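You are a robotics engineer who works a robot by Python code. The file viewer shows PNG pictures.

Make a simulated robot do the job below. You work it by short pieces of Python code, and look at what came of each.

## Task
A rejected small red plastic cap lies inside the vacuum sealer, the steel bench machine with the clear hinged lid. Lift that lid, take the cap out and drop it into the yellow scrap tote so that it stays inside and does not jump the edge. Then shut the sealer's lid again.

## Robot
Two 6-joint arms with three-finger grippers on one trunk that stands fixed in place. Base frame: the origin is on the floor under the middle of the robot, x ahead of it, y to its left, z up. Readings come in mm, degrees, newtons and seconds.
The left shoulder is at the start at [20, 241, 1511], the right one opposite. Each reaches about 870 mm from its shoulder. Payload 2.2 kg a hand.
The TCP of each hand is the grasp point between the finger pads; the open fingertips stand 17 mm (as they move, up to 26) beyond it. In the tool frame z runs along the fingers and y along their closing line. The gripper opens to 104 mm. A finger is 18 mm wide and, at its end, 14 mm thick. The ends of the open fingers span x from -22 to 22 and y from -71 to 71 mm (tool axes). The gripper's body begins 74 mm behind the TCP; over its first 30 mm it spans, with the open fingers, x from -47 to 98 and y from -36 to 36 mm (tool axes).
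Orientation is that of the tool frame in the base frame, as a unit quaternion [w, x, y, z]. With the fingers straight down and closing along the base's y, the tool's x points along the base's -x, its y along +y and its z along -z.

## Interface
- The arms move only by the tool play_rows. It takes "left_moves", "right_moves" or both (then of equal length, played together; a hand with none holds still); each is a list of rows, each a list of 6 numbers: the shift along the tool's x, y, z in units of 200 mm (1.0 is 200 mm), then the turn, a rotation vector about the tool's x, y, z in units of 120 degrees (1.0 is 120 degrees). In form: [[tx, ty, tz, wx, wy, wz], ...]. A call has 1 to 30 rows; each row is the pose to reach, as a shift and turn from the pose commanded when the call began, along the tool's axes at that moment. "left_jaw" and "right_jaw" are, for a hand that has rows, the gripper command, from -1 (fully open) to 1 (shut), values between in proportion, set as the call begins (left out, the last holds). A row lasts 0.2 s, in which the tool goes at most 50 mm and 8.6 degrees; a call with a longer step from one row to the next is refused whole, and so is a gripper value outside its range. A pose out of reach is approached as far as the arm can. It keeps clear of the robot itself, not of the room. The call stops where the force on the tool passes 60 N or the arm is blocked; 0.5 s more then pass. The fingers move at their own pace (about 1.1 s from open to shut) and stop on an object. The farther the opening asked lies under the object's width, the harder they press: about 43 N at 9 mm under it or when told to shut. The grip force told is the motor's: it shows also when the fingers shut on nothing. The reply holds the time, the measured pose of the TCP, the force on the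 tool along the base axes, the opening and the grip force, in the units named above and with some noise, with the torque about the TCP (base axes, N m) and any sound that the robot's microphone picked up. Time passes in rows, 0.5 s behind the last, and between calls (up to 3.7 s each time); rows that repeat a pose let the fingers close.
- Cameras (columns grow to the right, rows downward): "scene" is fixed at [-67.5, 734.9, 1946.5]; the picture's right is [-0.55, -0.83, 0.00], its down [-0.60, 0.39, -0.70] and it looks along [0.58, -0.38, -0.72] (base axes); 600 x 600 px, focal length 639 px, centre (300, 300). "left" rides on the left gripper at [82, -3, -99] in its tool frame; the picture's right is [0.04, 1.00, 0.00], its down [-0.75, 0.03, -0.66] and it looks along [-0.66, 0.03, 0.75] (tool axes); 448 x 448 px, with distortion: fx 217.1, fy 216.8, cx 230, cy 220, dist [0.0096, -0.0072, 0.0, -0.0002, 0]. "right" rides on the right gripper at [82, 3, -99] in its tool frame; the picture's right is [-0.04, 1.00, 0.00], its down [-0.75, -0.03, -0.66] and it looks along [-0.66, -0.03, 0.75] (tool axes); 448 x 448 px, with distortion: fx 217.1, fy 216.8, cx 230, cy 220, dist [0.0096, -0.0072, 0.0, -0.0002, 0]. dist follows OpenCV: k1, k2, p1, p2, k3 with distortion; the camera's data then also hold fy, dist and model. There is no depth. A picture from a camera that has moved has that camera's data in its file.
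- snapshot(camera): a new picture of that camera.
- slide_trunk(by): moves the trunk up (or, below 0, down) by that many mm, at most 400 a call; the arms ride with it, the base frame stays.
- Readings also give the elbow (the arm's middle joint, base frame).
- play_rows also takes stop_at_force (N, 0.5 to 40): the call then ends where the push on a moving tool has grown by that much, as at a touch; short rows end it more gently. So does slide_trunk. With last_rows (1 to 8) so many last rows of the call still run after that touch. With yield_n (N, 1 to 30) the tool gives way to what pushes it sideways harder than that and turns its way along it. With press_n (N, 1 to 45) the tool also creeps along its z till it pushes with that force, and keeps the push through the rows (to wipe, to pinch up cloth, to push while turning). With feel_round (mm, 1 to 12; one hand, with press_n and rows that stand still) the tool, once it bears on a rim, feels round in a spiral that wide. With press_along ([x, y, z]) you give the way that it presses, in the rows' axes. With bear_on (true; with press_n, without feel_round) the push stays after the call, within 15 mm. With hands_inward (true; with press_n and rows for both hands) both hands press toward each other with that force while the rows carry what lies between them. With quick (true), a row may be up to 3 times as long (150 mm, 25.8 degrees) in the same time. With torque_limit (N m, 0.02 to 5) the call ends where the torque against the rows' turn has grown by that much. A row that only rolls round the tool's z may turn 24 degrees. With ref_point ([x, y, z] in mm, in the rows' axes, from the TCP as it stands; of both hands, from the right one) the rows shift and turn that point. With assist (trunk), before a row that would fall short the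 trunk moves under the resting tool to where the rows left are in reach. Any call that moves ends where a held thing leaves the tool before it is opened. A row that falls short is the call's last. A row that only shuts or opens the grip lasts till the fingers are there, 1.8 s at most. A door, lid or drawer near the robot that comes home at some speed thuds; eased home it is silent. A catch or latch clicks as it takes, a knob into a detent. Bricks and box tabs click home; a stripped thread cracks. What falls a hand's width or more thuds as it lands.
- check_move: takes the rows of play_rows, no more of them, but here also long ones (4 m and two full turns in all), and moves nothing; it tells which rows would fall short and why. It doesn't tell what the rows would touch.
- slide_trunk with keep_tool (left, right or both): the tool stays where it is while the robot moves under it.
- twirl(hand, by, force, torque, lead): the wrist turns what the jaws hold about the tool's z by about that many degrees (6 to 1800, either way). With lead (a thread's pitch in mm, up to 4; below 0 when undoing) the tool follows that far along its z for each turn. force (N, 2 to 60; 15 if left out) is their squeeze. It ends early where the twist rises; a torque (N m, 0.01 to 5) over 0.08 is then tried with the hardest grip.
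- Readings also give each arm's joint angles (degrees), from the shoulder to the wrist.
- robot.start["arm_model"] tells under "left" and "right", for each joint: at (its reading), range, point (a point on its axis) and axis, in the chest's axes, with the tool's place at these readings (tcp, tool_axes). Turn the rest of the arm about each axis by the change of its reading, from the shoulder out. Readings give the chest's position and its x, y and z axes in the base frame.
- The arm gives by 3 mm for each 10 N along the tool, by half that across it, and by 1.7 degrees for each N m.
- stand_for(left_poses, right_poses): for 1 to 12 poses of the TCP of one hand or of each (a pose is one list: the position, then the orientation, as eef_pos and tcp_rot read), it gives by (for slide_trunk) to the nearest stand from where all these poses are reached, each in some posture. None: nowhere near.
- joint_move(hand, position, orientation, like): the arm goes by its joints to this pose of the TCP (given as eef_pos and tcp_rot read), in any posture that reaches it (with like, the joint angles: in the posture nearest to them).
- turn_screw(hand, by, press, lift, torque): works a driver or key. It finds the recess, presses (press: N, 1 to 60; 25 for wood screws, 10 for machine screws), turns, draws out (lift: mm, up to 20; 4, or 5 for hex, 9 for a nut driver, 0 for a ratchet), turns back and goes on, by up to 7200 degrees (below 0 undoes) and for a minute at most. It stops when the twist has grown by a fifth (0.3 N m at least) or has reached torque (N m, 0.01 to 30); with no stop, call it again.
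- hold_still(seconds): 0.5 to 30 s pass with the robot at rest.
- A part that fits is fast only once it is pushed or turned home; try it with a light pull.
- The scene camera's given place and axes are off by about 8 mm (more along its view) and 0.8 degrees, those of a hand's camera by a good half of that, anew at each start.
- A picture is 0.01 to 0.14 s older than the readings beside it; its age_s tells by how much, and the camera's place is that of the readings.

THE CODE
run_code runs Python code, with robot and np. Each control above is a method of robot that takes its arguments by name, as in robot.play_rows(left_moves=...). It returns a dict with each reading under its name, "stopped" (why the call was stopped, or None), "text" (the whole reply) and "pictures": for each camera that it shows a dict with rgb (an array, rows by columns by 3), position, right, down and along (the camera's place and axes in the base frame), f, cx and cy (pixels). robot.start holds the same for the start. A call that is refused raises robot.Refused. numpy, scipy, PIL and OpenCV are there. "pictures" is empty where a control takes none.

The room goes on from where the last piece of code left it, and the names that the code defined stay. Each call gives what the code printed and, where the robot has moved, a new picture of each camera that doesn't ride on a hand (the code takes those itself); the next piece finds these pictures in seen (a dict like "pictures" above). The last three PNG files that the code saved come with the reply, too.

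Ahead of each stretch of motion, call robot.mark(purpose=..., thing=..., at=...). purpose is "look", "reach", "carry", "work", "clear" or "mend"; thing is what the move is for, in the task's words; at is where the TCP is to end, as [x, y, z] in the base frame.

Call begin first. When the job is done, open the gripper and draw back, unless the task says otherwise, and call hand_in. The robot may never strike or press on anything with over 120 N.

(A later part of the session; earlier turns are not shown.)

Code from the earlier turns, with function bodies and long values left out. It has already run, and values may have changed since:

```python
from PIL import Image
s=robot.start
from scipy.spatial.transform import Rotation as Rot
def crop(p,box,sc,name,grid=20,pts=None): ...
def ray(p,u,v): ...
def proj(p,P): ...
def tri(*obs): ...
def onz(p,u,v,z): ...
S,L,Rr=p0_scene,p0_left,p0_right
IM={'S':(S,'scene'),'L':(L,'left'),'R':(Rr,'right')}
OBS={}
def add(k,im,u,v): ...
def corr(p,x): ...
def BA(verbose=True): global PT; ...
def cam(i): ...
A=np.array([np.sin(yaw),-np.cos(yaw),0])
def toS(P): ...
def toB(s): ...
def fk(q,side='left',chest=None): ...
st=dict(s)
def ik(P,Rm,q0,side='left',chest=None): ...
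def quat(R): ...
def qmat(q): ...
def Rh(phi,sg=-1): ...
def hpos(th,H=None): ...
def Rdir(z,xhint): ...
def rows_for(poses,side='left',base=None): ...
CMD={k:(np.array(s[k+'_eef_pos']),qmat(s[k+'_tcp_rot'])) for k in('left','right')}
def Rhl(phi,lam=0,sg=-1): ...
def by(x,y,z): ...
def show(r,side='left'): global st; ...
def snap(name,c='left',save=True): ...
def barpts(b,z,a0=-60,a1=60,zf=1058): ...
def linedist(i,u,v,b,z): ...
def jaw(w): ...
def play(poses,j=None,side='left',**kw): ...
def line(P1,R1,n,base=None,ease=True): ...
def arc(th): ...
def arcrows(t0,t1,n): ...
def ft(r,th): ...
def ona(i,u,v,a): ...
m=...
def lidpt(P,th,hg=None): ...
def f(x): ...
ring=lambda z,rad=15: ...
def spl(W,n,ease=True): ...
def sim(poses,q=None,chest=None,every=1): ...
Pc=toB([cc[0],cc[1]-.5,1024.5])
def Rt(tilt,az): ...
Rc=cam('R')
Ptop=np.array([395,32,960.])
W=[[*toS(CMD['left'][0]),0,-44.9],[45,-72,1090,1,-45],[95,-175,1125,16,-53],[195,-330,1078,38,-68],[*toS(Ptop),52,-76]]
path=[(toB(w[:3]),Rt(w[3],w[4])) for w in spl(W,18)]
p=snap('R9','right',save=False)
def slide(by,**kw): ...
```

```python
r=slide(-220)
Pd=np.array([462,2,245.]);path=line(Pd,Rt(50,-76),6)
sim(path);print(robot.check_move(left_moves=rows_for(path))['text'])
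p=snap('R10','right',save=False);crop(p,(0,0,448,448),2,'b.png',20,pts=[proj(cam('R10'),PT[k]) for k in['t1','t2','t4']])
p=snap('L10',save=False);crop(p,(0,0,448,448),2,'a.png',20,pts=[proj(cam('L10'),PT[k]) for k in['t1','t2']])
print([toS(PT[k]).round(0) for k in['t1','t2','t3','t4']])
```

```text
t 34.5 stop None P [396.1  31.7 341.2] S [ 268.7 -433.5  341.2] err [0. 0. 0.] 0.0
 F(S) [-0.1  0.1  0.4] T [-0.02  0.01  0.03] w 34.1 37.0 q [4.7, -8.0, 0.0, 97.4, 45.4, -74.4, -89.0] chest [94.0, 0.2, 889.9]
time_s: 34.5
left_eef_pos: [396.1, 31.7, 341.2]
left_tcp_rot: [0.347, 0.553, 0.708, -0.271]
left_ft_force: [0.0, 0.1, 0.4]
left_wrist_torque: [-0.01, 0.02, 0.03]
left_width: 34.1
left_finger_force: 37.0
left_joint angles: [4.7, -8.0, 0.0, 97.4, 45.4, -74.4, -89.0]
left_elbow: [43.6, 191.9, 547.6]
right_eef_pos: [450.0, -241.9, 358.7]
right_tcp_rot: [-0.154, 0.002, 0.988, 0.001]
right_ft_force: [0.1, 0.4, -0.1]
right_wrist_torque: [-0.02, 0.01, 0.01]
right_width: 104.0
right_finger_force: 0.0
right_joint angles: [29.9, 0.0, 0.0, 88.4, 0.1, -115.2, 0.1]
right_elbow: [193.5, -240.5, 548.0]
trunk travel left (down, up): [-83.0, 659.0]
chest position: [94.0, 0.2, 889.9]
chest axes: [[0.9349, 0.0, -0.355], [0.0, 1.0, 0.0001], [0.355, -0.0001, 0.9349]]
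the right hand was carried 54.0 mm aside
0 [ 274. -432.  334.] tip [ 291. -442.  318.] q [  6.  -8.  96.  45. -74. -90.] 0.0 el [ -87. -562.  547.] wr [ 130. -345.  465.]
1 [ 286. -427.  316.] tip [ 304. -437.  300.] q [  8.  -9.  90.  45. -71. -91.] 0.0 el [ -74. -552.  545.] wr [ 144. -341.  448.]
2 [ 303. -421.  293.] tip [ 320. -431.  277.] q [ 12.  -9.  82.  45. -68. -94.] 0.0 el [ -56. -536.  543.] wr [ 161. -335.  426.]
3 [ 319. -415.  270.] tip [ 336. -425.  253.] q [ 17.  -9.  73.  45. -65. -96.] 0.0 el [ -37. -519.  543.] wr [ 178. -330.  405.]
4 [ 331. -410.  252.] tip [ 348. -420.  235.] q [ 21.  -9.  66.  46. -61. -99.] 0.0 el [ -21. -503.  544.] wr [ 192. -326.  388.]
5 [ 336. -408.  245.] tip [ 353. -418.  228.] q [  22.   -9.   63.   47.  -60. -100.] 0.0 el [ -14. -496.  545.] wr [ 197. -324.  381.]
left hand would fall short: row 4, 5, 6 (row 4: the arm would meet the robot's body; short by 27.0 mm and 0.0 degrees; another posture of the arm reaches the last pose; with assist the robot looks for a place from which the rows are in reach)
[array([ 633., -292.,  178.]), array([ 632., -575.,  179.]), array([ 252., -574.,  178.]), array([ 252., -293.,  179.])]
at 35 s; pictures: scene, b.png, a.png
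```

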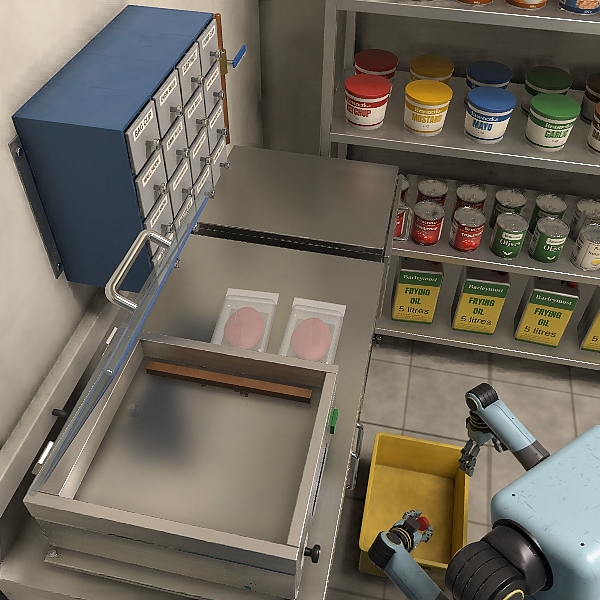

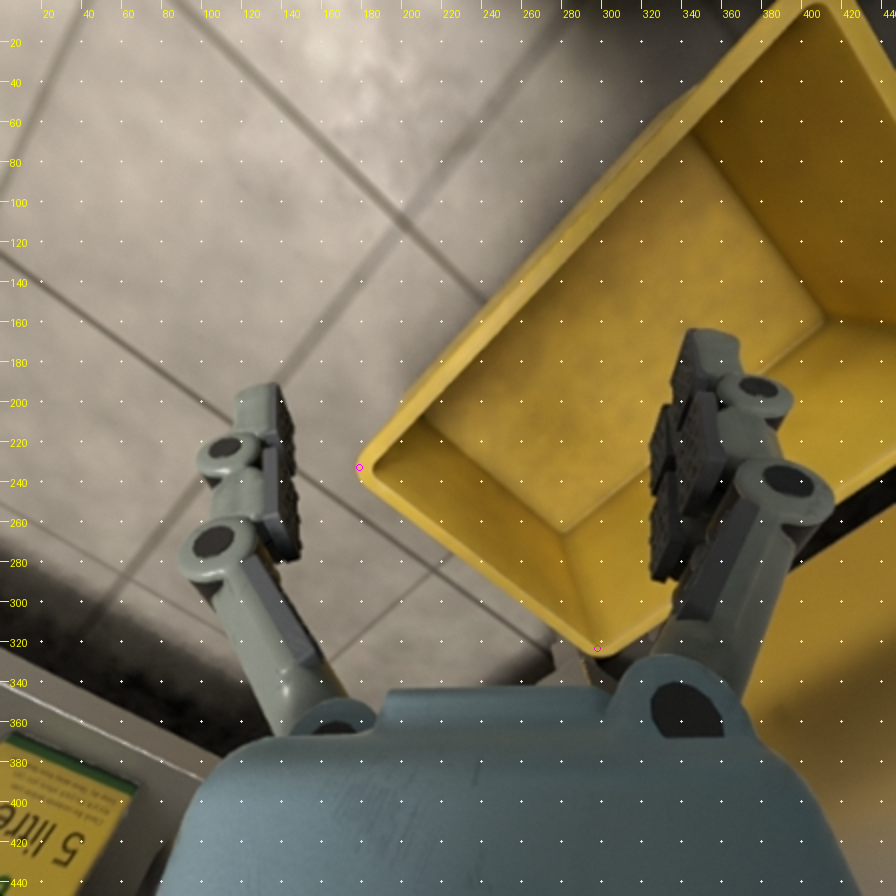

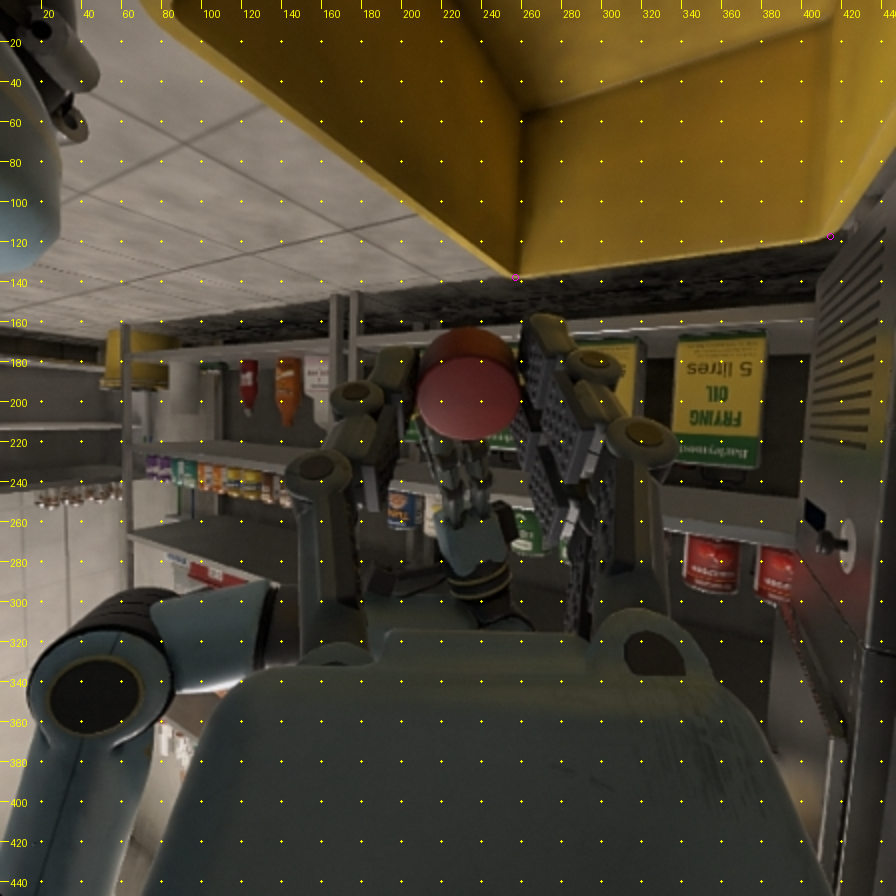

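```python
Pd=np.array([476,16,246.]);path=line(Pd,Rt(50,-77),6)
sim(path,every=5);t=robot.check_move(left_moves=rows_for(path))['text'];print(t)
Pback=CMD['left']
if t.startswith('every'):
    robot.mark(purpose='carry',thing='red plastic cap to the yellow scrap tote',at=Pd.tolist())
    r=play(path)
    p=snap('L11',save=False);crop(p,(0,0,448,448),2,'a.png',20)
    p=snap('S11','scene',save=False);crop(p,(330,400,530,600),4,'b.png',20)
```

```text
0 [ 274. -430.  334.] tip [ 291. -441.  318.] q [  6.  -8.  95.  45. -74. -90.] 0.0 el [ -87. -561.  547.] wr [ 131. -344.  465.]
5 [ 336. -388.  246.] tip [ 353. -399.  229.] q [  25.   -7.   60.   49.  -61. -100.] 0.0 el [ -11. -477.  546.] wr [ 199. -302.  382.]
every row is in reach
t 36.2 stop None P [475.2  16.5 245.9] S [ 335.5 -388.5  245.9] err [-0.9 -0.2 -0.1] 0.3
 F(S) [-0.3 -0.3  0.7] T [ 0.04  0.03 -0.02] w 34.1 37.3 q [25.0, -7.2, 0.0, 59.9, 48.4, -61.2, -100.5] chest [94.1, 0.3, 889.8]
["left joints allow a turn about the tool's z of: [70.0, -270.0]"]
at 36 s; pictures: scene, a.png, b.png
```

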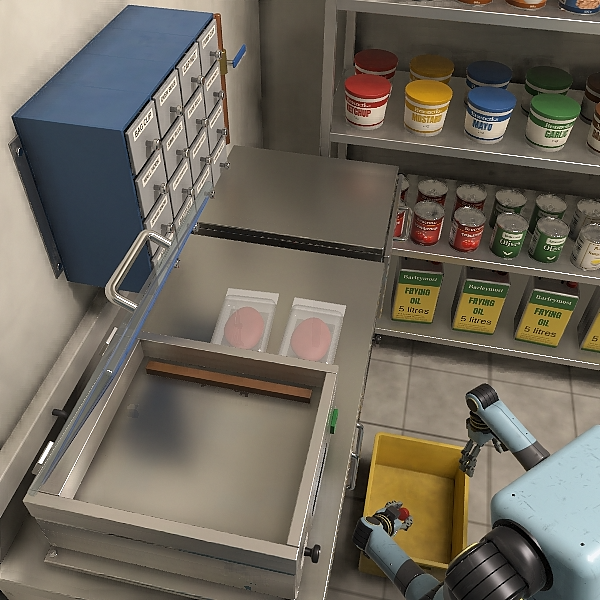

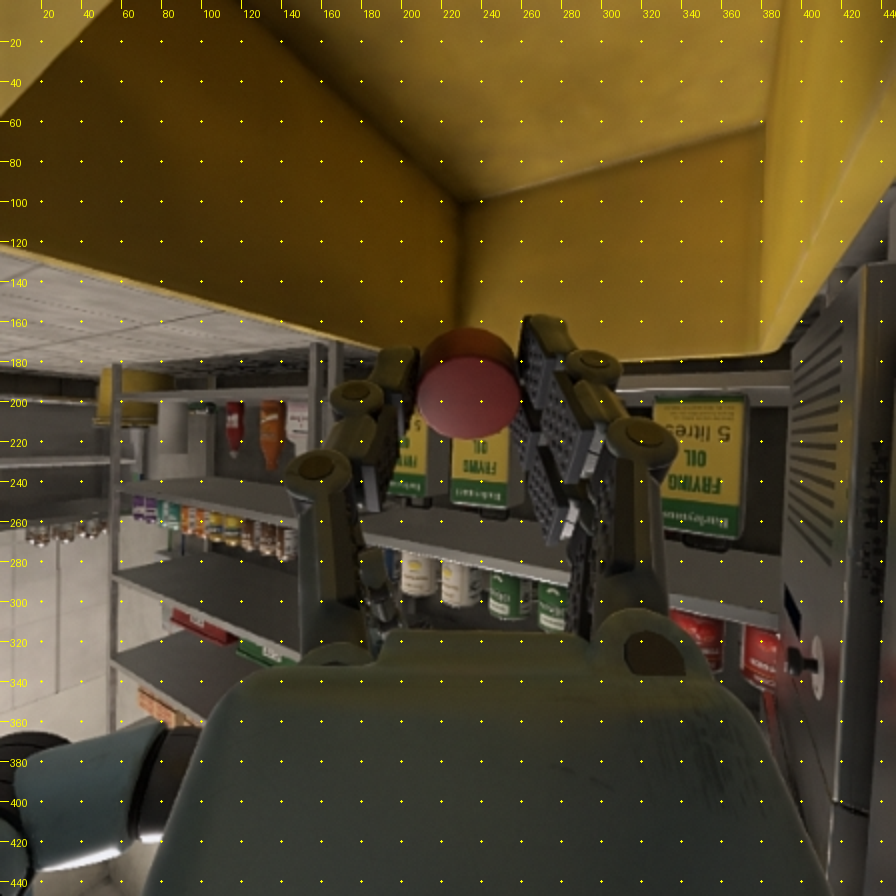

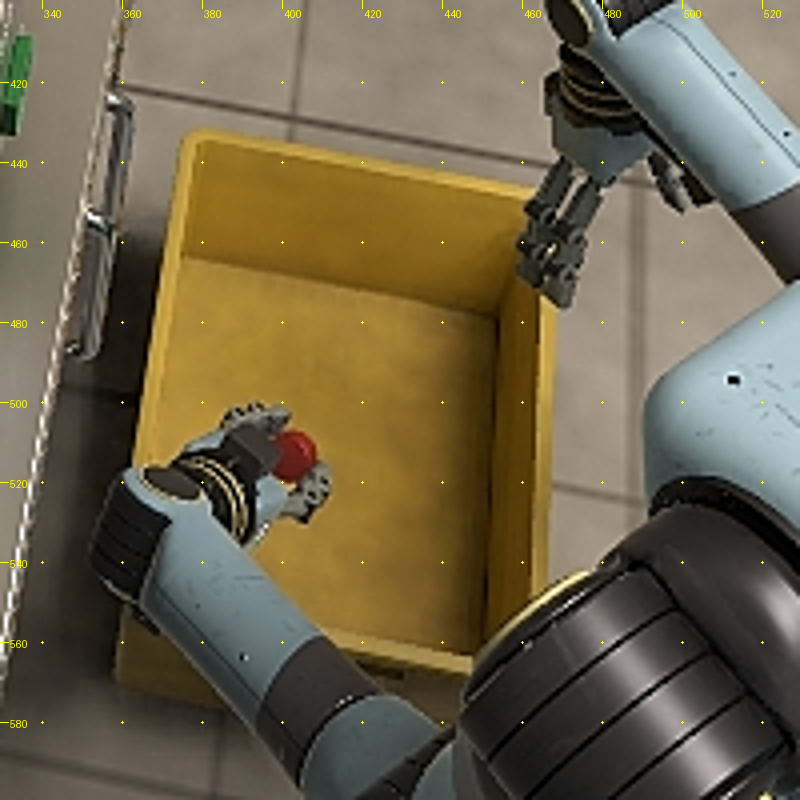

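```python
robot.mark(purpose='clear',thing='red plastic cap, dropped into the yellow scrap tote',at=Pback[0].tolist())
r=play([CMD['left']]*2,jaw(60))
r=play(line(Pback[0]+[0,3,0],Pback[1],5))
p=snap('R12','right',save=False);crop(p,(0,0,448,448),2,'a.png',20)
p=snap('S12','scene',save=False);crop(p,(330,400,530,600),4,'b.png',20)
```

```text
t 37.2 stop None P [474.7  15.4 245.2] S [ 335.9 -389.6  245.2] err [-0.5 -1.3 -0.8] 0.3
 F(S) [ 0.1 -0.8  0.1] T [0.01 0.01 0.  ] w 59.4 0.1 q [25.0, -7.3, 0.0, 60.1, 48.3, -61.3, -100.3] chest [94.0, 0.3, 889.8]
["left joints allow a turn about the tool's z of: [70.0, -270.0]", 'heard: thud']
t 38.7 stop None P [393.8  35.1 338.9] S [ 264.7 -432.7  338.9] err [-1.9 -1.3 -2.3] 0.4
 F(S) [ 0.6  0.4 -0.8] T [ 0.01 -0.02  0.02] w 59.4 0.1 q [4.5, -7.6, 0.0, 97.5, 45.3, -74.3, -89.1] chest [94.0, 0.2, 889.8]
["left joints allow a turn about the tool's z of: [80.0, -260.0]"]
at 39 s; pictures: scene, a.png, b.png
```

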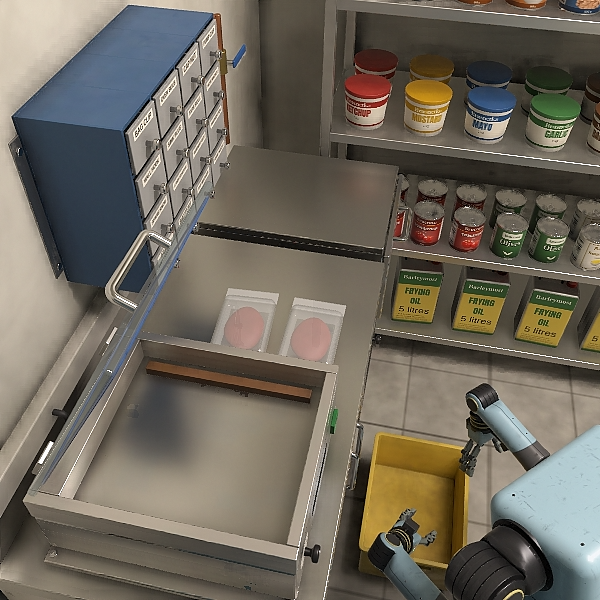

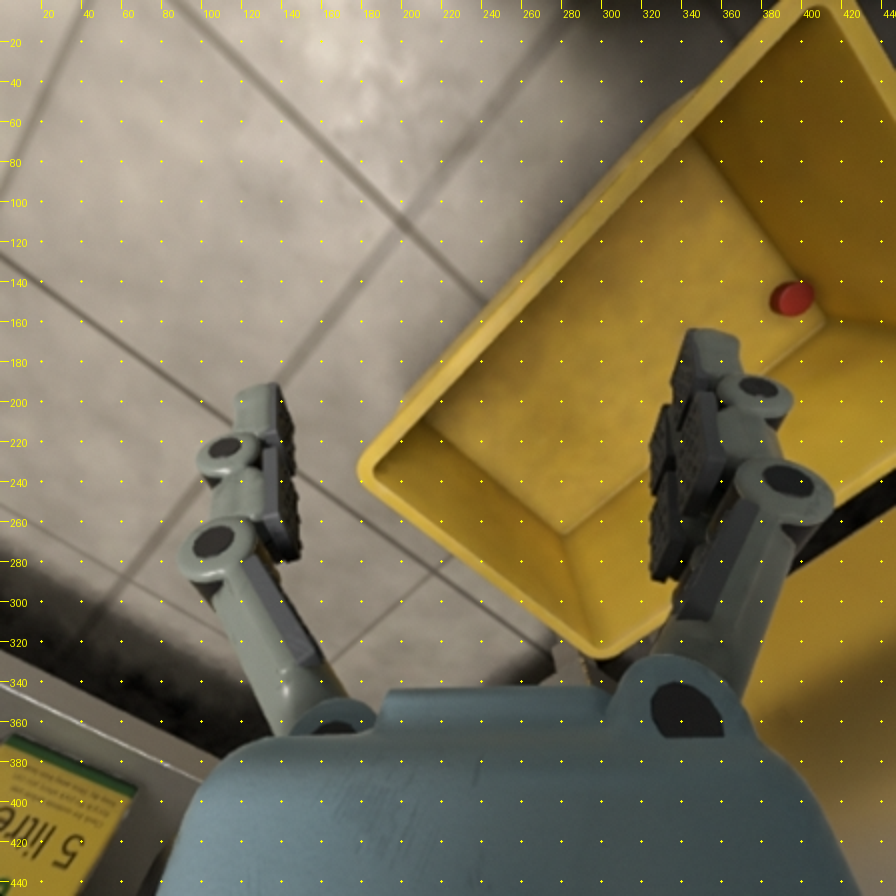

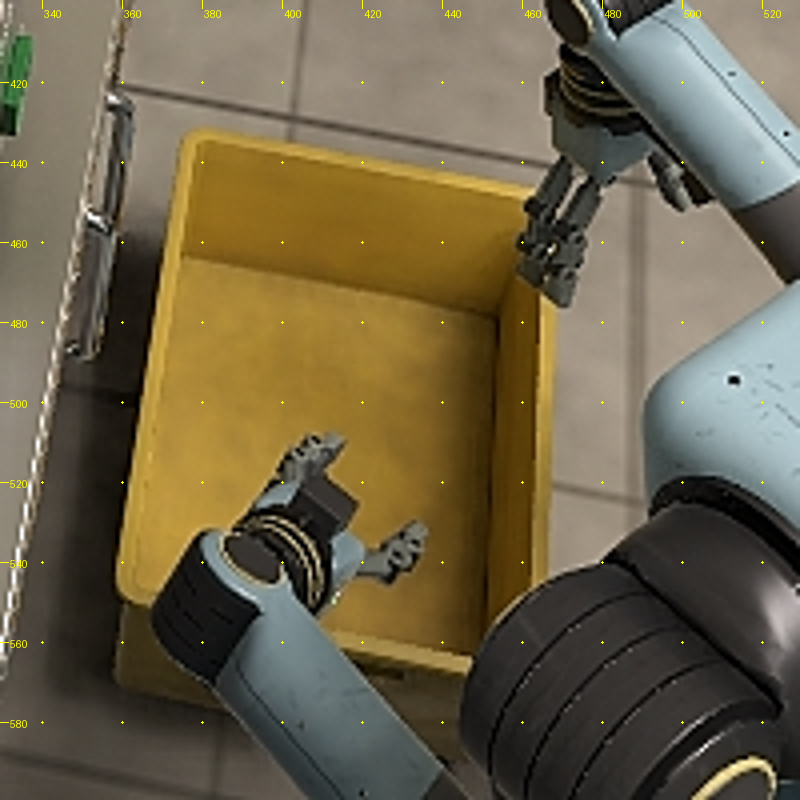

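```python
robot.mark(purpose='reach',thing="handle of the sealer's lid",at=arc(60)[0].round(1).tolist())
r=slide(250)
if toS(CMD['left'][0])[1]<-415: r=slide(400)
p=snap('S13','scene',save=False)
a=IM['S5'][0]['rgb'];b=p['rgb']
Image.fromarray(np.hstack([a[200:420,60:220],b[200:420,60:220]])).resize((1280,880),Image.BICUBIC).save('a.png')
crop(p,(330,400,530,600),4,'b.png',20)
```

```text
t 42.3 stop None P [395.2  35.5 588.3] S [ 265.4 -431.5  588.3] err [0. 0. 0.] 0.0
 F(S) [0.3 1.3 0. ] T [ 0.02 -0.04 -0.01] w 59.4 0.2 q [0.5, -6.4, 0.0, 86.5, 46.2, -73.6, -87.9] chest [25.0, -0.3, 1140.4]
time_s: 42.3
left_eef_pos: [395.2, 35.5, 588.3]
left_tcp_rot: [0.345, 0.554, 0.708, -0.269]
left_ft_force: [1.1, 0.7, 0.0]
left_wrist_torque: [-0.01, -0.04, -0.01]
left_width: 59.4
left_finger_force: 0.2
left_joint angles: [0.5, -6.4, 0.0, 86.5, 46.2, -73.6, -87.9]
left_elbow: [42.1, 206.0, 798.3]
right_eef_pos: [448.5, -241.4, 606.6]
right_tcp_rot: [-0.152, 0.001, 0.988, 0.0]
right_ft_force: [-0.2, 0.0, -0.4]
right_wrist_torque: [0.01, 0.0, 0.01]
right_width: 104.0
right_finger_force: 0.1
right_joint angles: [26.1, 0.0, 0.0, 71.4, 0.1, -109.6, 0.1]
right_elbow: [193.7, -241.3, 828.4]
trunk travel left (down, up): [-333.0, 409.0]
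chest position: [25.0, -0.3, 1140.4]
chest axes: [[0.9955, 0.0, -0.0948], [0.0, 1.0, 0.0], [0.0948, 0.0, 0.9955]]
t 47.8 stop None P [395.5  36.2 989.2] S [ 265.1 -430.8  989.2] err [0. 0. 0.] 0.0
 F(S) [0.1 0.5 0. ] T [-0.01  0.01  0.  ] w 59.4 0.1 q [-0.8, -6.1, 0.0, 82.0, 46.6, -72.9, -87.9] chest [1.4, -0.8, 1540.3]
time_s: 47.8
left_eef_pos: [395.5, 36.2, 989.2]
left_tcp_rot: [0.345, 0.553, 0.709, -0.269]
left_ft_force: [0.4, 0.3, 0.0]
left_wrist_torque: [0.0, 0.01, 0.0]
left_width: 59.4
left_finger_force: 0.1
left_joint angles: [-0.8, -6.1, 0.0, 82.0, 46.6, -72.9, -87.9]
left_elbow: [45.6, 202.0, 1199.2]
right_eef_pos: [449.5, -241.4, 1008.2]
right_tcp_rot: [-0.152, 0.001, 0.988, 0.0]
right_ft_force: [-0.2, -1.2, 0.3]
right_wrist_torque: [0.01, 0.01, -0.01]
right_width: 104.0
right_finger_force: 0.0
right_joint angles: [25.7, 0.0, 0.0, 63.6, 0.0, -106.8, 0.1]
right_elbow: [194.2, -240.3, 1245.1]
trunk travel left (down, up): [-733.0, 9.0]
chest position: [1.4, -0.8, 1540.3]
chest axes: [[1.0, 0.0, 0.0], [0.0, 1.0, 0.0001], [0.0, -0.0001, 1.0]]
at 48 s; pictures: scene, a.png, b.png
```

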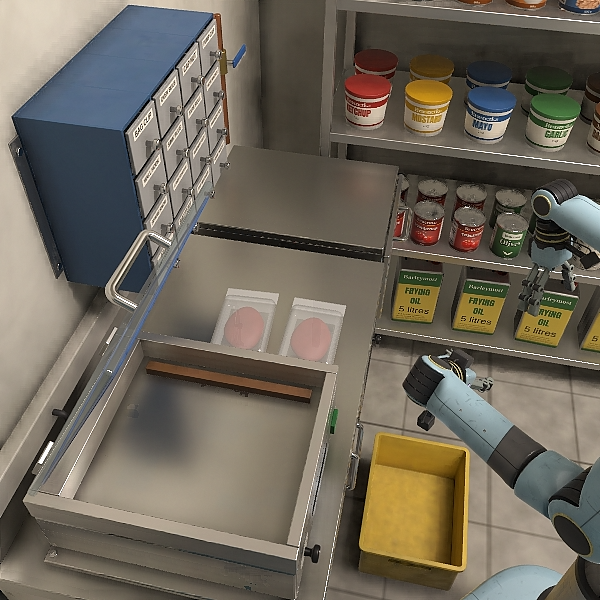

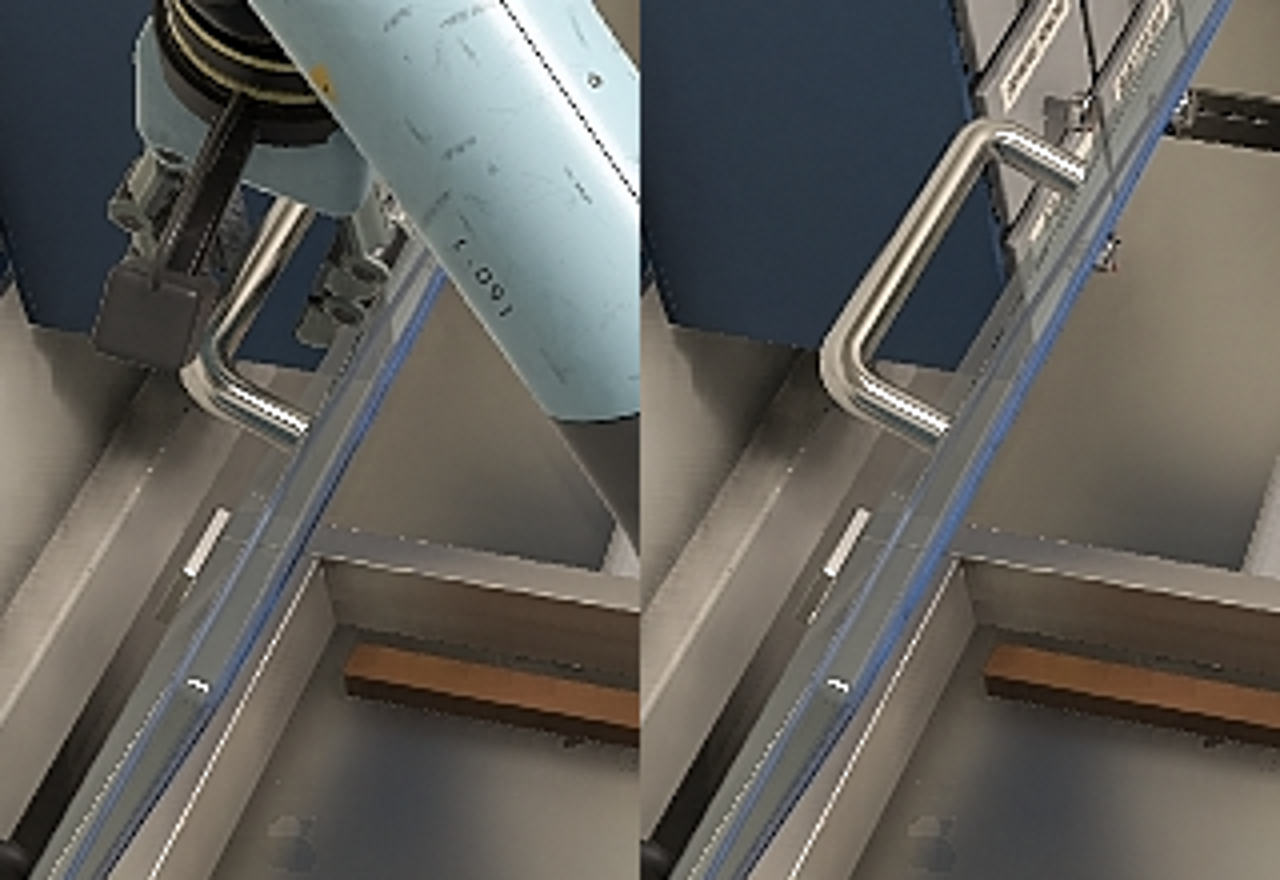

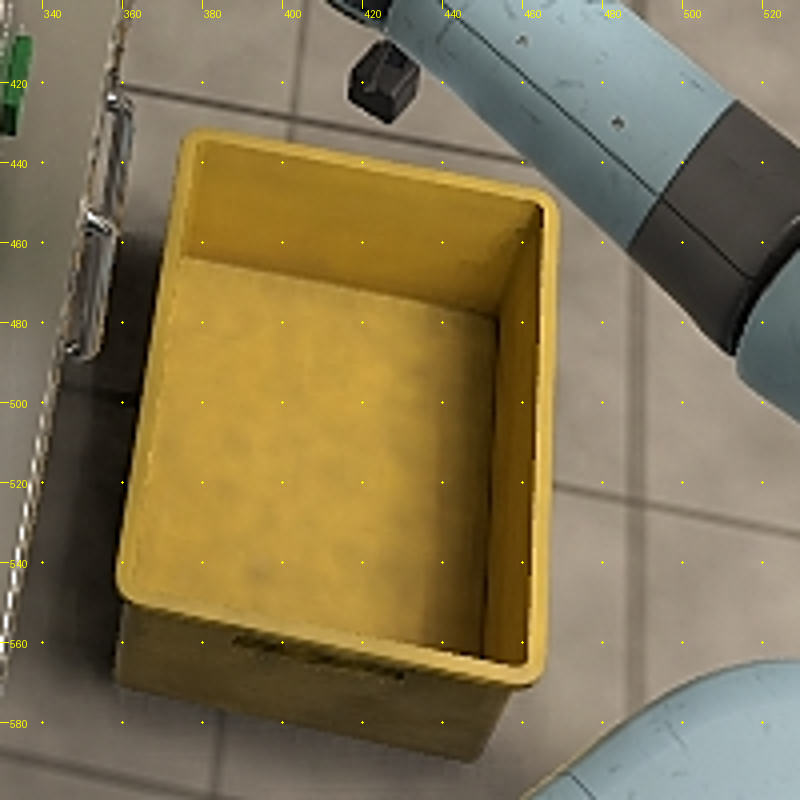

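```python
R00=Rh(0)
def wp(Ps,R): return [*Ps,*Rot.from_matrix(R@R00.T).as_rotvec()]
def unwp(w): return (toB(w[:3]),Rot.from_rotvec(w[3:]).as_matrix()@R00)
Pe,Re=arc(60)
W=[wp(toS(CMD['left'][0]),CMD['left'][1]),wp([185,-320,1125],Rt(36,-58)),wp([95,-190,1260],Rhl(16,20)),wp([38,-105,1375],Rhl(30,14)),wp([10,-50,1450],Rhl(34,14)),wp([-5,18,1469],Rhl(27,15)),wp(toS(Pe-46*Re[:,2]),Rhl(19.5,14))]
path=[unwp(w) for w in spl(W,23)]
sim(path);t=robot.check_move(left_moves=rows_for(path))['text'];print(t)
print(np.linalg.norm(np.diff([p[0] for p in path],axis=0),axis=1).round(0))
print(robot.check_move(left_moves=rows_for(path[::3]+[path[-1]]+arcrows(60,0,15)))['text'])
if t.startswith('every'):
    r=play(path,jaw(28))
    p=snap('L14',save=False)
    P=np.array(st['left_eef_pos']);R=qmat(st['left_tcp_rot'])
    crop(p,(0,0,448,448),2,'a.png',20,pts=[proj(cam('L14'),hpos(60)+a*A) for a in(-40,-20,0,20,40)])
```

```text
0 [ 257. -420. 1004.] tip [ 274. -430.  987.] q [ -2.  -5.  87.  45. -75. -83.] 0.0 el [-109. -557. 1198.] wr [ 115. -339. 1139.]
1 [ 247. -406. 1021.] tip [ 264. -415. 1004.] q [ -2.  -4.  92.  44. -77. -77.] 0.0 el [-118. -554. 1197.] wr [ 107. -332. 1162.]
2 [ 236. -390. 1041.] tip [ 252. -399. 1023.] q [ -3.  -2.  97.  42. -79. -71.] 0.0 el [-127. -549. 1197.] wr [  98. -324. 1188.]
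3 [ 222. -372. 1064.] tip [ 239. -379. 1045.] q [ -3.   0. 102.  41. -82. -64.] 0.0 el [-137. -539. 1196.] wr [  88. -315. 1218.]
4 [ 208. -352. 1088.] tip [ 224. -358. 1068.] q [ -2.   3. 107.  39. -85. -58.] 0.0 el [-147. -525. 1197.] wr [  78. -306. 1249.]
5 [ 192. -330. 1113.] tip [ 207. -334. 1093.] q [ -1.   7. 112.  38. -88. -51.] 0.0 el [-157. -505. 1199.] wr [  68. -296. 1282.]
6 [ 175. -306. 1140.] tip [ 190. -309. 1119.] q [  0.  11. 116.  38. -92. -45.] 0.0 el [-168. -481. 1204.] wr [  58. -286. 1316.]
7 [ 157. -280. 1167.] tip [ 170. -280. 1145.] q [  2.  16. 120.  37. -95. -39.] 0.0 el [-178. -453. 1212.] wr [  48. -277. 1350.]
8 [ 137. -252. 1195.] tip [ 149. -250. 1172.] q [  5.  21. 122.  36. -99. -34.] 0.0 el [-188. -423. 1224.] wr [  40. -268. 1383.]
9 [ 118. -223. 1223.] tip [ 128. -219. 1200.] q [   8.   26.  124.   35. -102.  -30.] 0.0 el [-197. -393. 1239.] wr [  32. -258. 1414.]
10 [  99. -196. 1253.] tip [ 108. -190. 1229.] q [  11.   31.  125.   36. -105.  -28.] 0.0 el [-206. -364. 1258.] wr [  24. -248. 1445.]
11 [  82. -171. 1284.] tip [  90. -163. 1261.] q [  15.   36.  125.   37. -107.  -27.] 0.0 el [-216. -337. 1280.] wr [  16. -237. 1474.]
12 [  65. -147. 1316.] tip [  72. -137. 1293.] q [  18.   41.  125.   38. -108.  -27.] 0.0 el [-227. -314. 1304.] wr [   7. -229. 1503.]
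13 [  50. -125. 1347.] tip [  57. -113. 1325.] q [  21.   46.  125.   40. -108.  -27.] 0.0 el [-239. -295. 1330.] wr [  -3. -220. 1530.]
14 [  37. -103. 1378.] tip [  43.  -90. 1356.] q [  24.   51.  123.   43. -107.  -28.] 0.0 el [-251. -280. 1356.] wr [ -14. -207. 1556.]
15 [  26.  -84. 1409.] tip [  32.  -70. 1388.] q [  28.   55.  121.   46. -107.  -29.] 0.0 el [-259. -268. 1381.] wr [ -25. -194. 1584.]
16 [  16.  -65. 1437.] tip [  22.  -51. 1416.] q [  32.   57.  118.   48. -107.  -32.] 0.0 el [-260. -259. 1398.] wr [ -35. -179. 1609.]
17 [   8.  -43. 1453.] tip [  14.  -29. 1432.] q [  35.   58.  113.   48. -107.  -36.] 0.0 el [-256. -253. 1407.] wr [ -43. -158. 1624.]
18 [ 1.000e+00 -1.600e+01  1.463e+03] tip [   7.   -3. 1442.] q [  40.   56.  106.   48. -108.  -42.] 0.0 el [-240. -246. 1413.] wr [ -52. -123. 1638.]
19 [  -4.   10. 1469.] tip [   3.   22. 1446.] q [  46.   53.   97.   46. -110.  -48.] 0.0 el [-218. -237. 1418.] wr [ -58.  -87. 1649.]
20 [  -6.   29. 1466.] tip [   0.   40. 1444.] q [  50.   51.   90.   44. -111.  -53.] 0.0 el [-199. -231. 1423.] wr [ -61.  -59. 1652.]
21 [  -8.   44. 1455.] tip [-1.000e+00  5.300e+01  1.432e+03] q [  52.   49.   83.   41. -111.  -56.] 0.0 el [-185. -228. 1426.] wr [ -61.  -34. 1646.]
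22 [  -8.   55. 1442.] tip [  -2.   63. 1419.] q [  54.   47.   78.   39. -111.  -59.] 0.0 el [-173. -226. 1428.] wr [ -59.  -14. 1636.]
every row is in reach
[24. 28. 32. 35. 37. 40. 42. 44. 45. 44. 43. 43. 42. 39. 39. 35. 28. 30.
 27. 19. 19. 17.]
every row is in reach
t 53.0 stop None P [ 545.6  573.5 1441.8] S [  -7.8   55.8 1441.8] err [ 0.4  0.9 -0.5] 0.4
 F(S) [-0.7 -0.6  0.3] T [0.04 0.02 0.01] w 27.5 0.0 q [54.9, 46.5, 0.0, 77.5, 38.7, -111.8, -59.3] chest [1.2, -0.6, 1540.4]
["left joints allow a turn about the tool's z of: [110.0, -230.0]"]
at 53 s; pictures: scene, a.png
```

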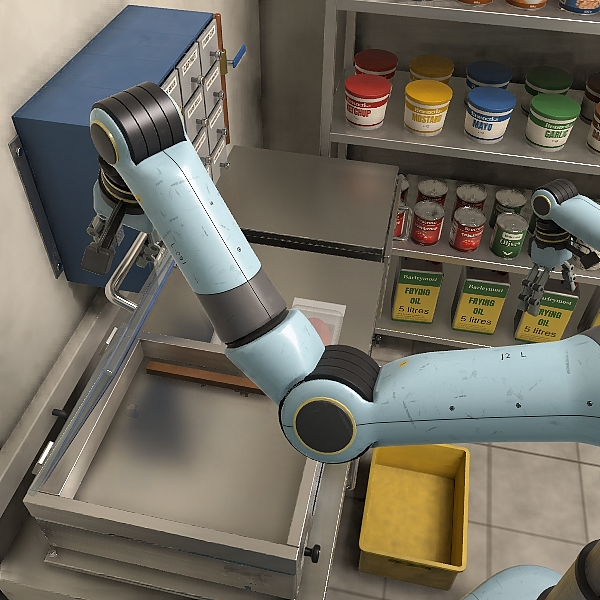

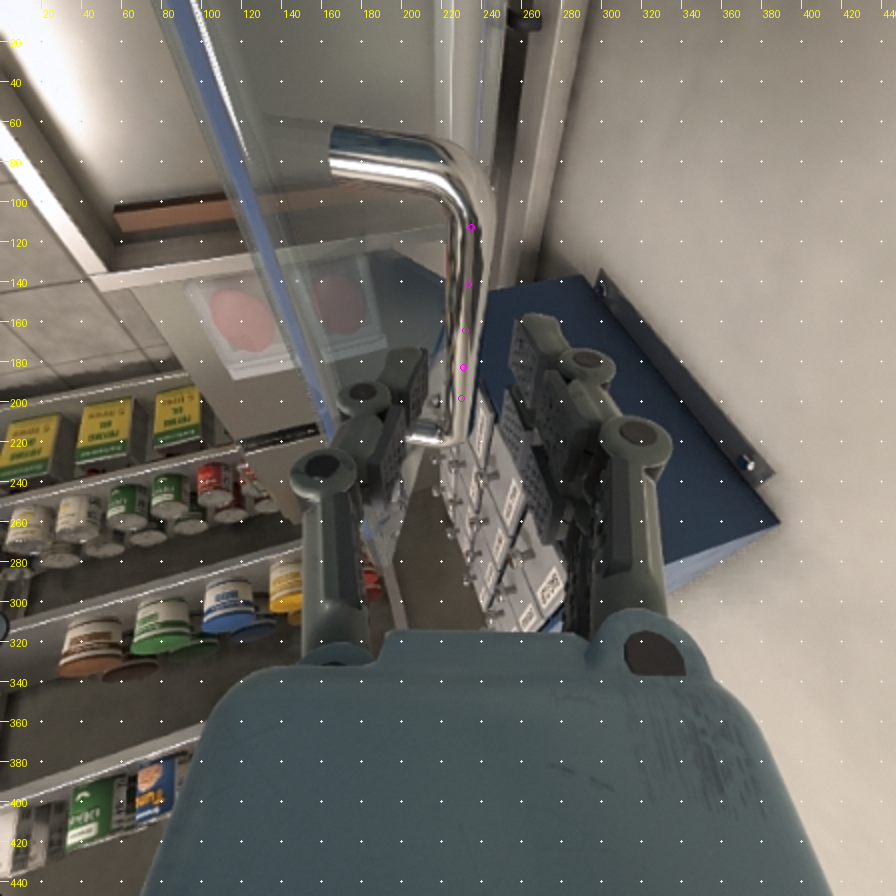

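```python
BK=4
r=play(line(*arc(60),4))
if not r['stopped'] and np.linalg.norm(r['left_ft_force'])<4:
    robot.mark(purpose='work',thing="shut the sealer's lid",at=arc(0)[0].round(1).tolist())
    r=play([CMD['left']],1.0);ft(r,60)
    r=play(arcrows(60,2.5,24));ft(r,2.5)
p=snap('L15',save=False);crop(p,(0,0,448,448),2,'a.png',20)
p=snap('S15','scene',save=False);crop(p,(0,300,400,600),3,'b.png',20,pts=[OBS[k]['S'] for k in m])
```

```text
t 54.8 stop None P [ 561.3  576.1 1399.7] S [   1.5   68.7 1399.7] err [ 0.3 -0.3 -0.9] 0.5
 F(S) [ 0.2 -0.1  0.2] T [-0.   -0.03 -0.03] w 27.5 0.0 q [52.7, 43.9, 0.0, 73.4, 34.9, -107.5, -61.1] chest [1.5, -0.5, 1540.4]
["left joints allow a turn about the tool's z of: [110.0, -230.0]"]
t 56.3 stop None P [ 563.1  575.4 1398.2] S [   3.2   69.5 1398.2] err [ 2.1  0.5 -2.4] 0.4
 F(S) [ 0.5  0.9 -0.3] T [ 0.04 -0.11  0.31] w 2.7 38.0 q [52.9, 43.5, 0.0, 73.2, 34.0, -107.8, -60.9] chest [0.7, 1.1, 1540.2]
["left joints allow a turn about the tool's z of: [110.0, -230.0]"]
 radial -0.6 tangential(open+) 0.7
t 61.5 stop None P [ 406.6  421.  1121.2] S [   1.4 -150.4 1121.2] err [0.2 3.5 1.3] 0.9
 F(S) [ 0.4 13.6  0.2] T [0.35 0.05 0.29] w 0.1 37.1 q [-4.6, 42.8, 0.0, 111.0, 38.6, -83.8, -31.8] chest [1.6, 1.2, 1540.4]
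["left joints allow a turn about the tool's z of: [140.0, -200.0]"]
 radial -13.3 tangential(open+) 2.5
at 61 s; pictures: scene, a.png, b.png
```

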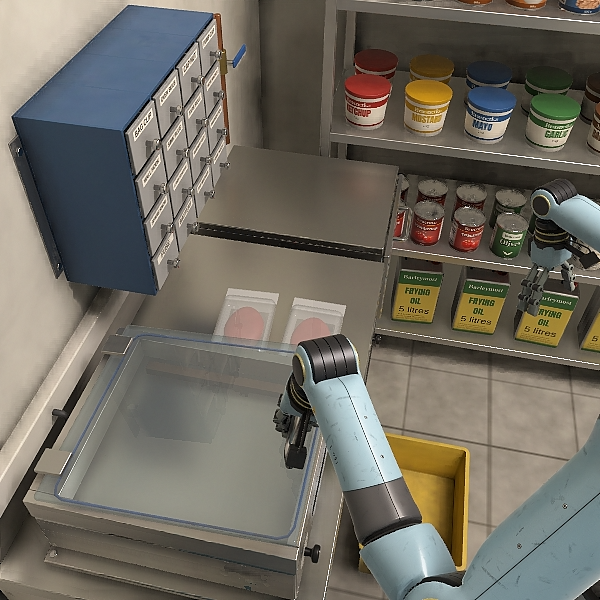

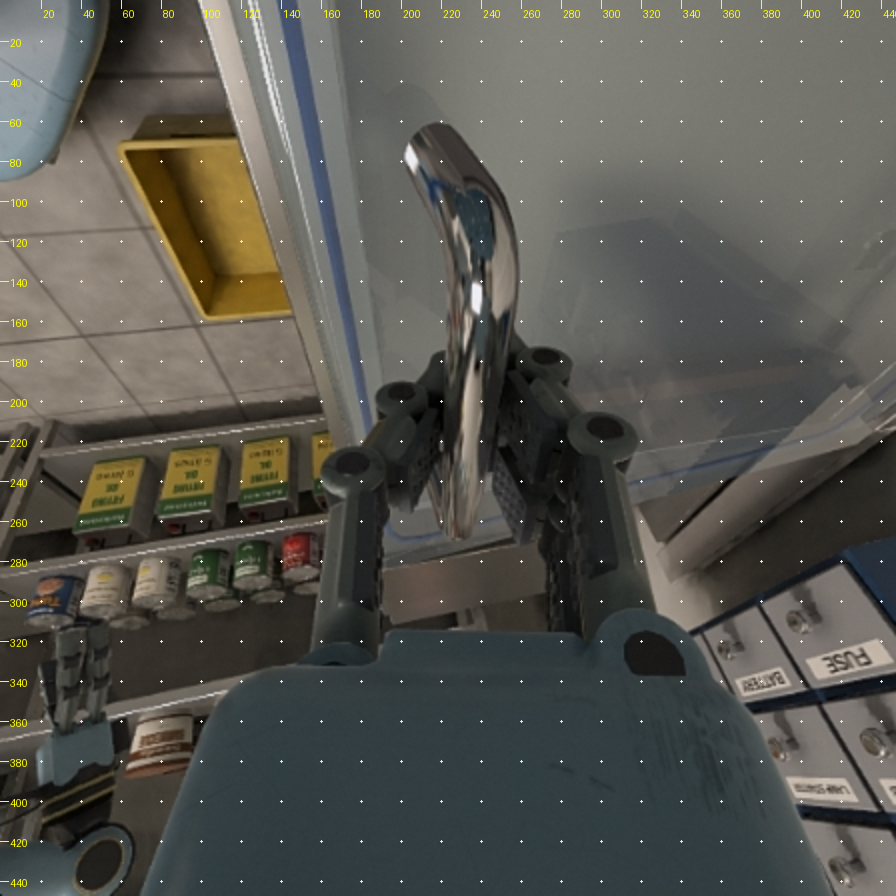

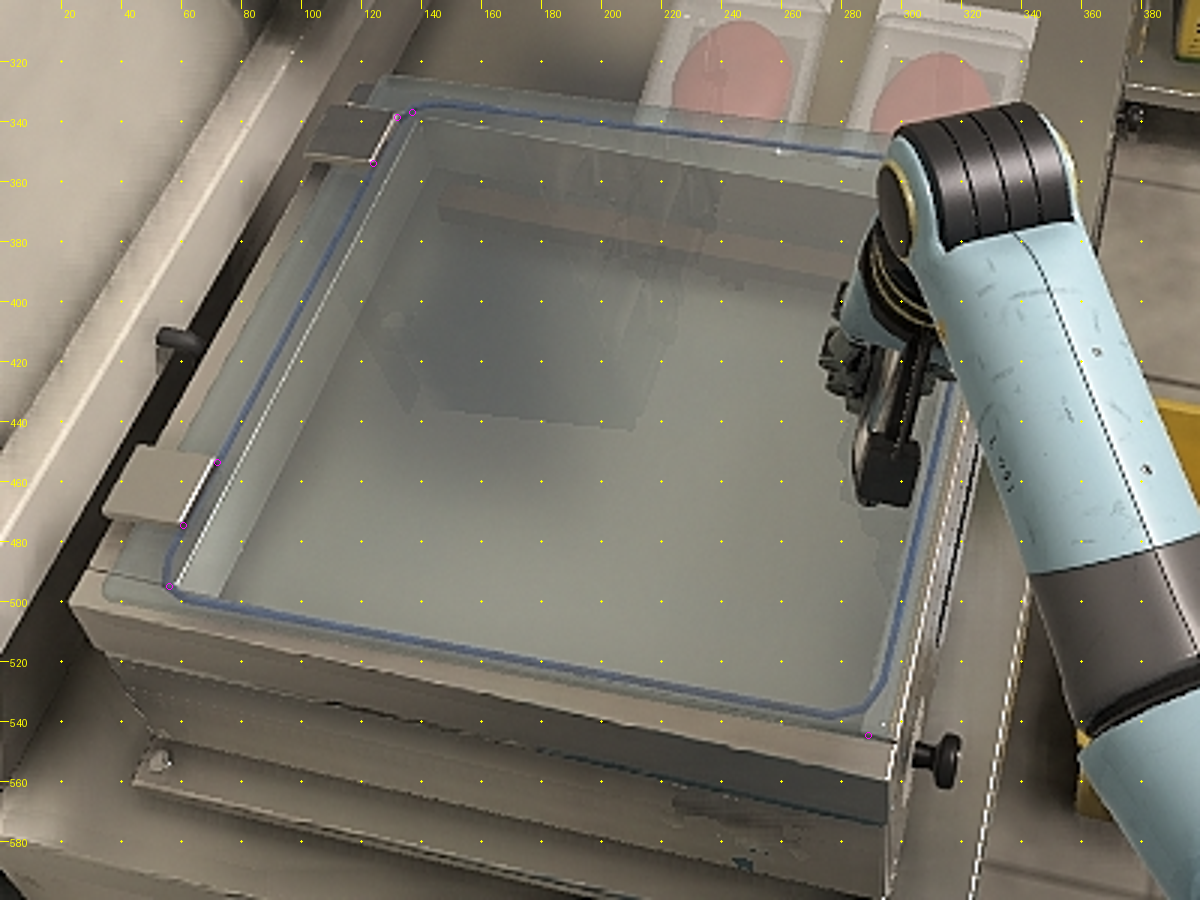

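```python
robot.mark(purpose='work',thing="shut the sealer's lid",at=toB([1.2,-154.5,1097]).round(1).tolist())
r=play(line(toB([1.2,-155,1092]),CMD['left'][1],9,ease=False),stop_at_force=6);ft(r,0)
p=snap('L16',save=False);crop(p,(0,0,448,448),2,'a.png',20)
p=snap('S16','scene',save=False)
Image.fromarray(np.hstack([S['rgb'][490:580,230:330],p['rgb'][490:580,230:330]])).resize((1400,630),Image.BICUBIC).save('b.png')
```

```text
t 63.7 stop None P [ 403.2  416.4 1093. ] S [   2.2 -156.  1093. ] err [ 1. -1.  1.] 1.4
 F(S) [-0.1  7.7  1.8] T [0.62 0.18 0.09] w 0.1 37.5 q [-5.6, 39.2, 0.0, 108.3, 35.0, -81.4, -34.9] chest [1.0, 0.9, 1540.4]
["left joints allow a turn about the tool's z of: [130.0, -200.0]"]
 radial -7.4 tangential(open+) 2.8
at 64 s; pictures: scene, a.png, b.png
```

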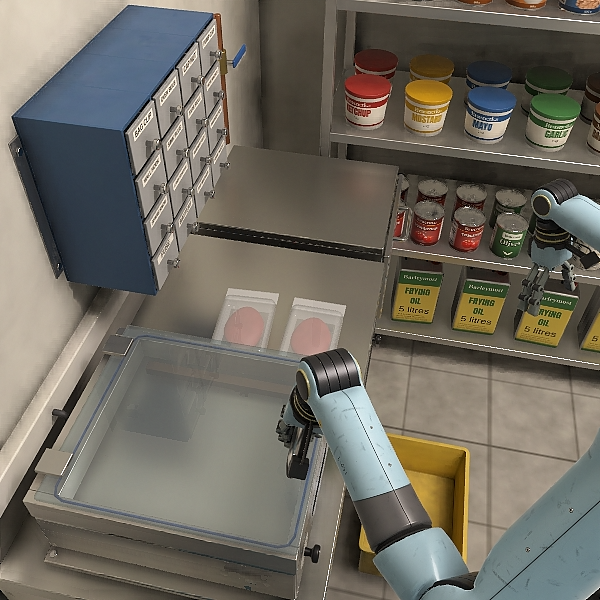

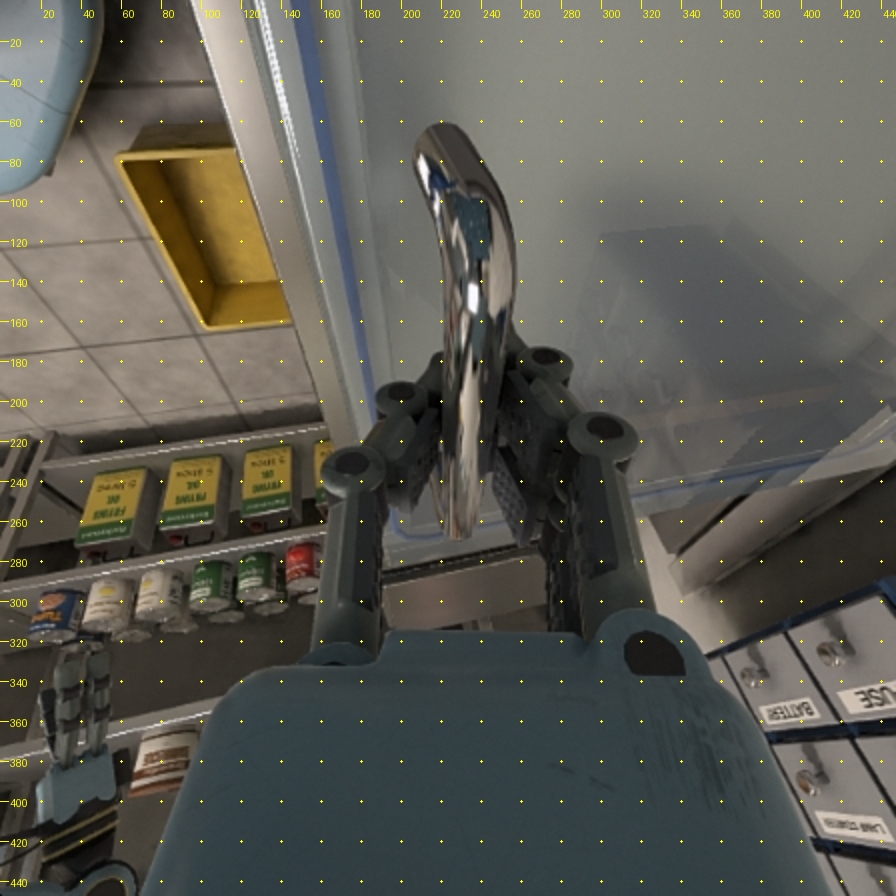

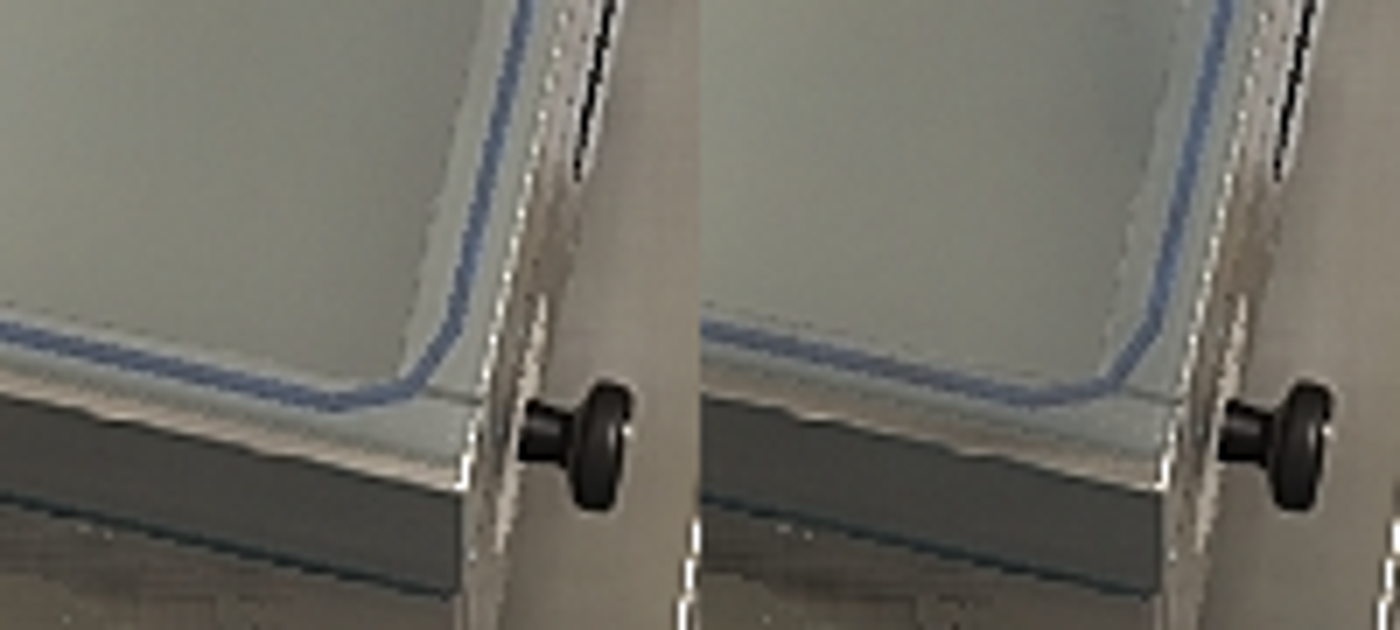

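```python
def gask(rgb):
    out=[]
    for u in range(235,275):
        v0=int(round(537+(u-230)*.22));col=rgb[v0-4:v0+5,u].astype(float);w=np.clip(np.percentile(col[:,0],75)-col[:,0],0,None)
        out.append(v0-4+(w*np.arange(9)).sum()/w.sum())
    return np.mean(out)
print([round(gask(x),2) for x in(S['rgb'],s['pictures']['scene']['rgb'],IM['S16'][0]['rgb'],seen['scene']['rgb'])])
P=toB([-164,-140,1046]);print('px per deg',proj(cam('S'),lidpt(P,1))-proj(cam('S'),P))
```

```text
[np.float64(542.9), np.float64(542.89), np.float64(542.96), np.float64(542.97)]
px per deg [-0.08678795 -1.89225509]
at 64 s; pictures: none, as the robot has not moved
```

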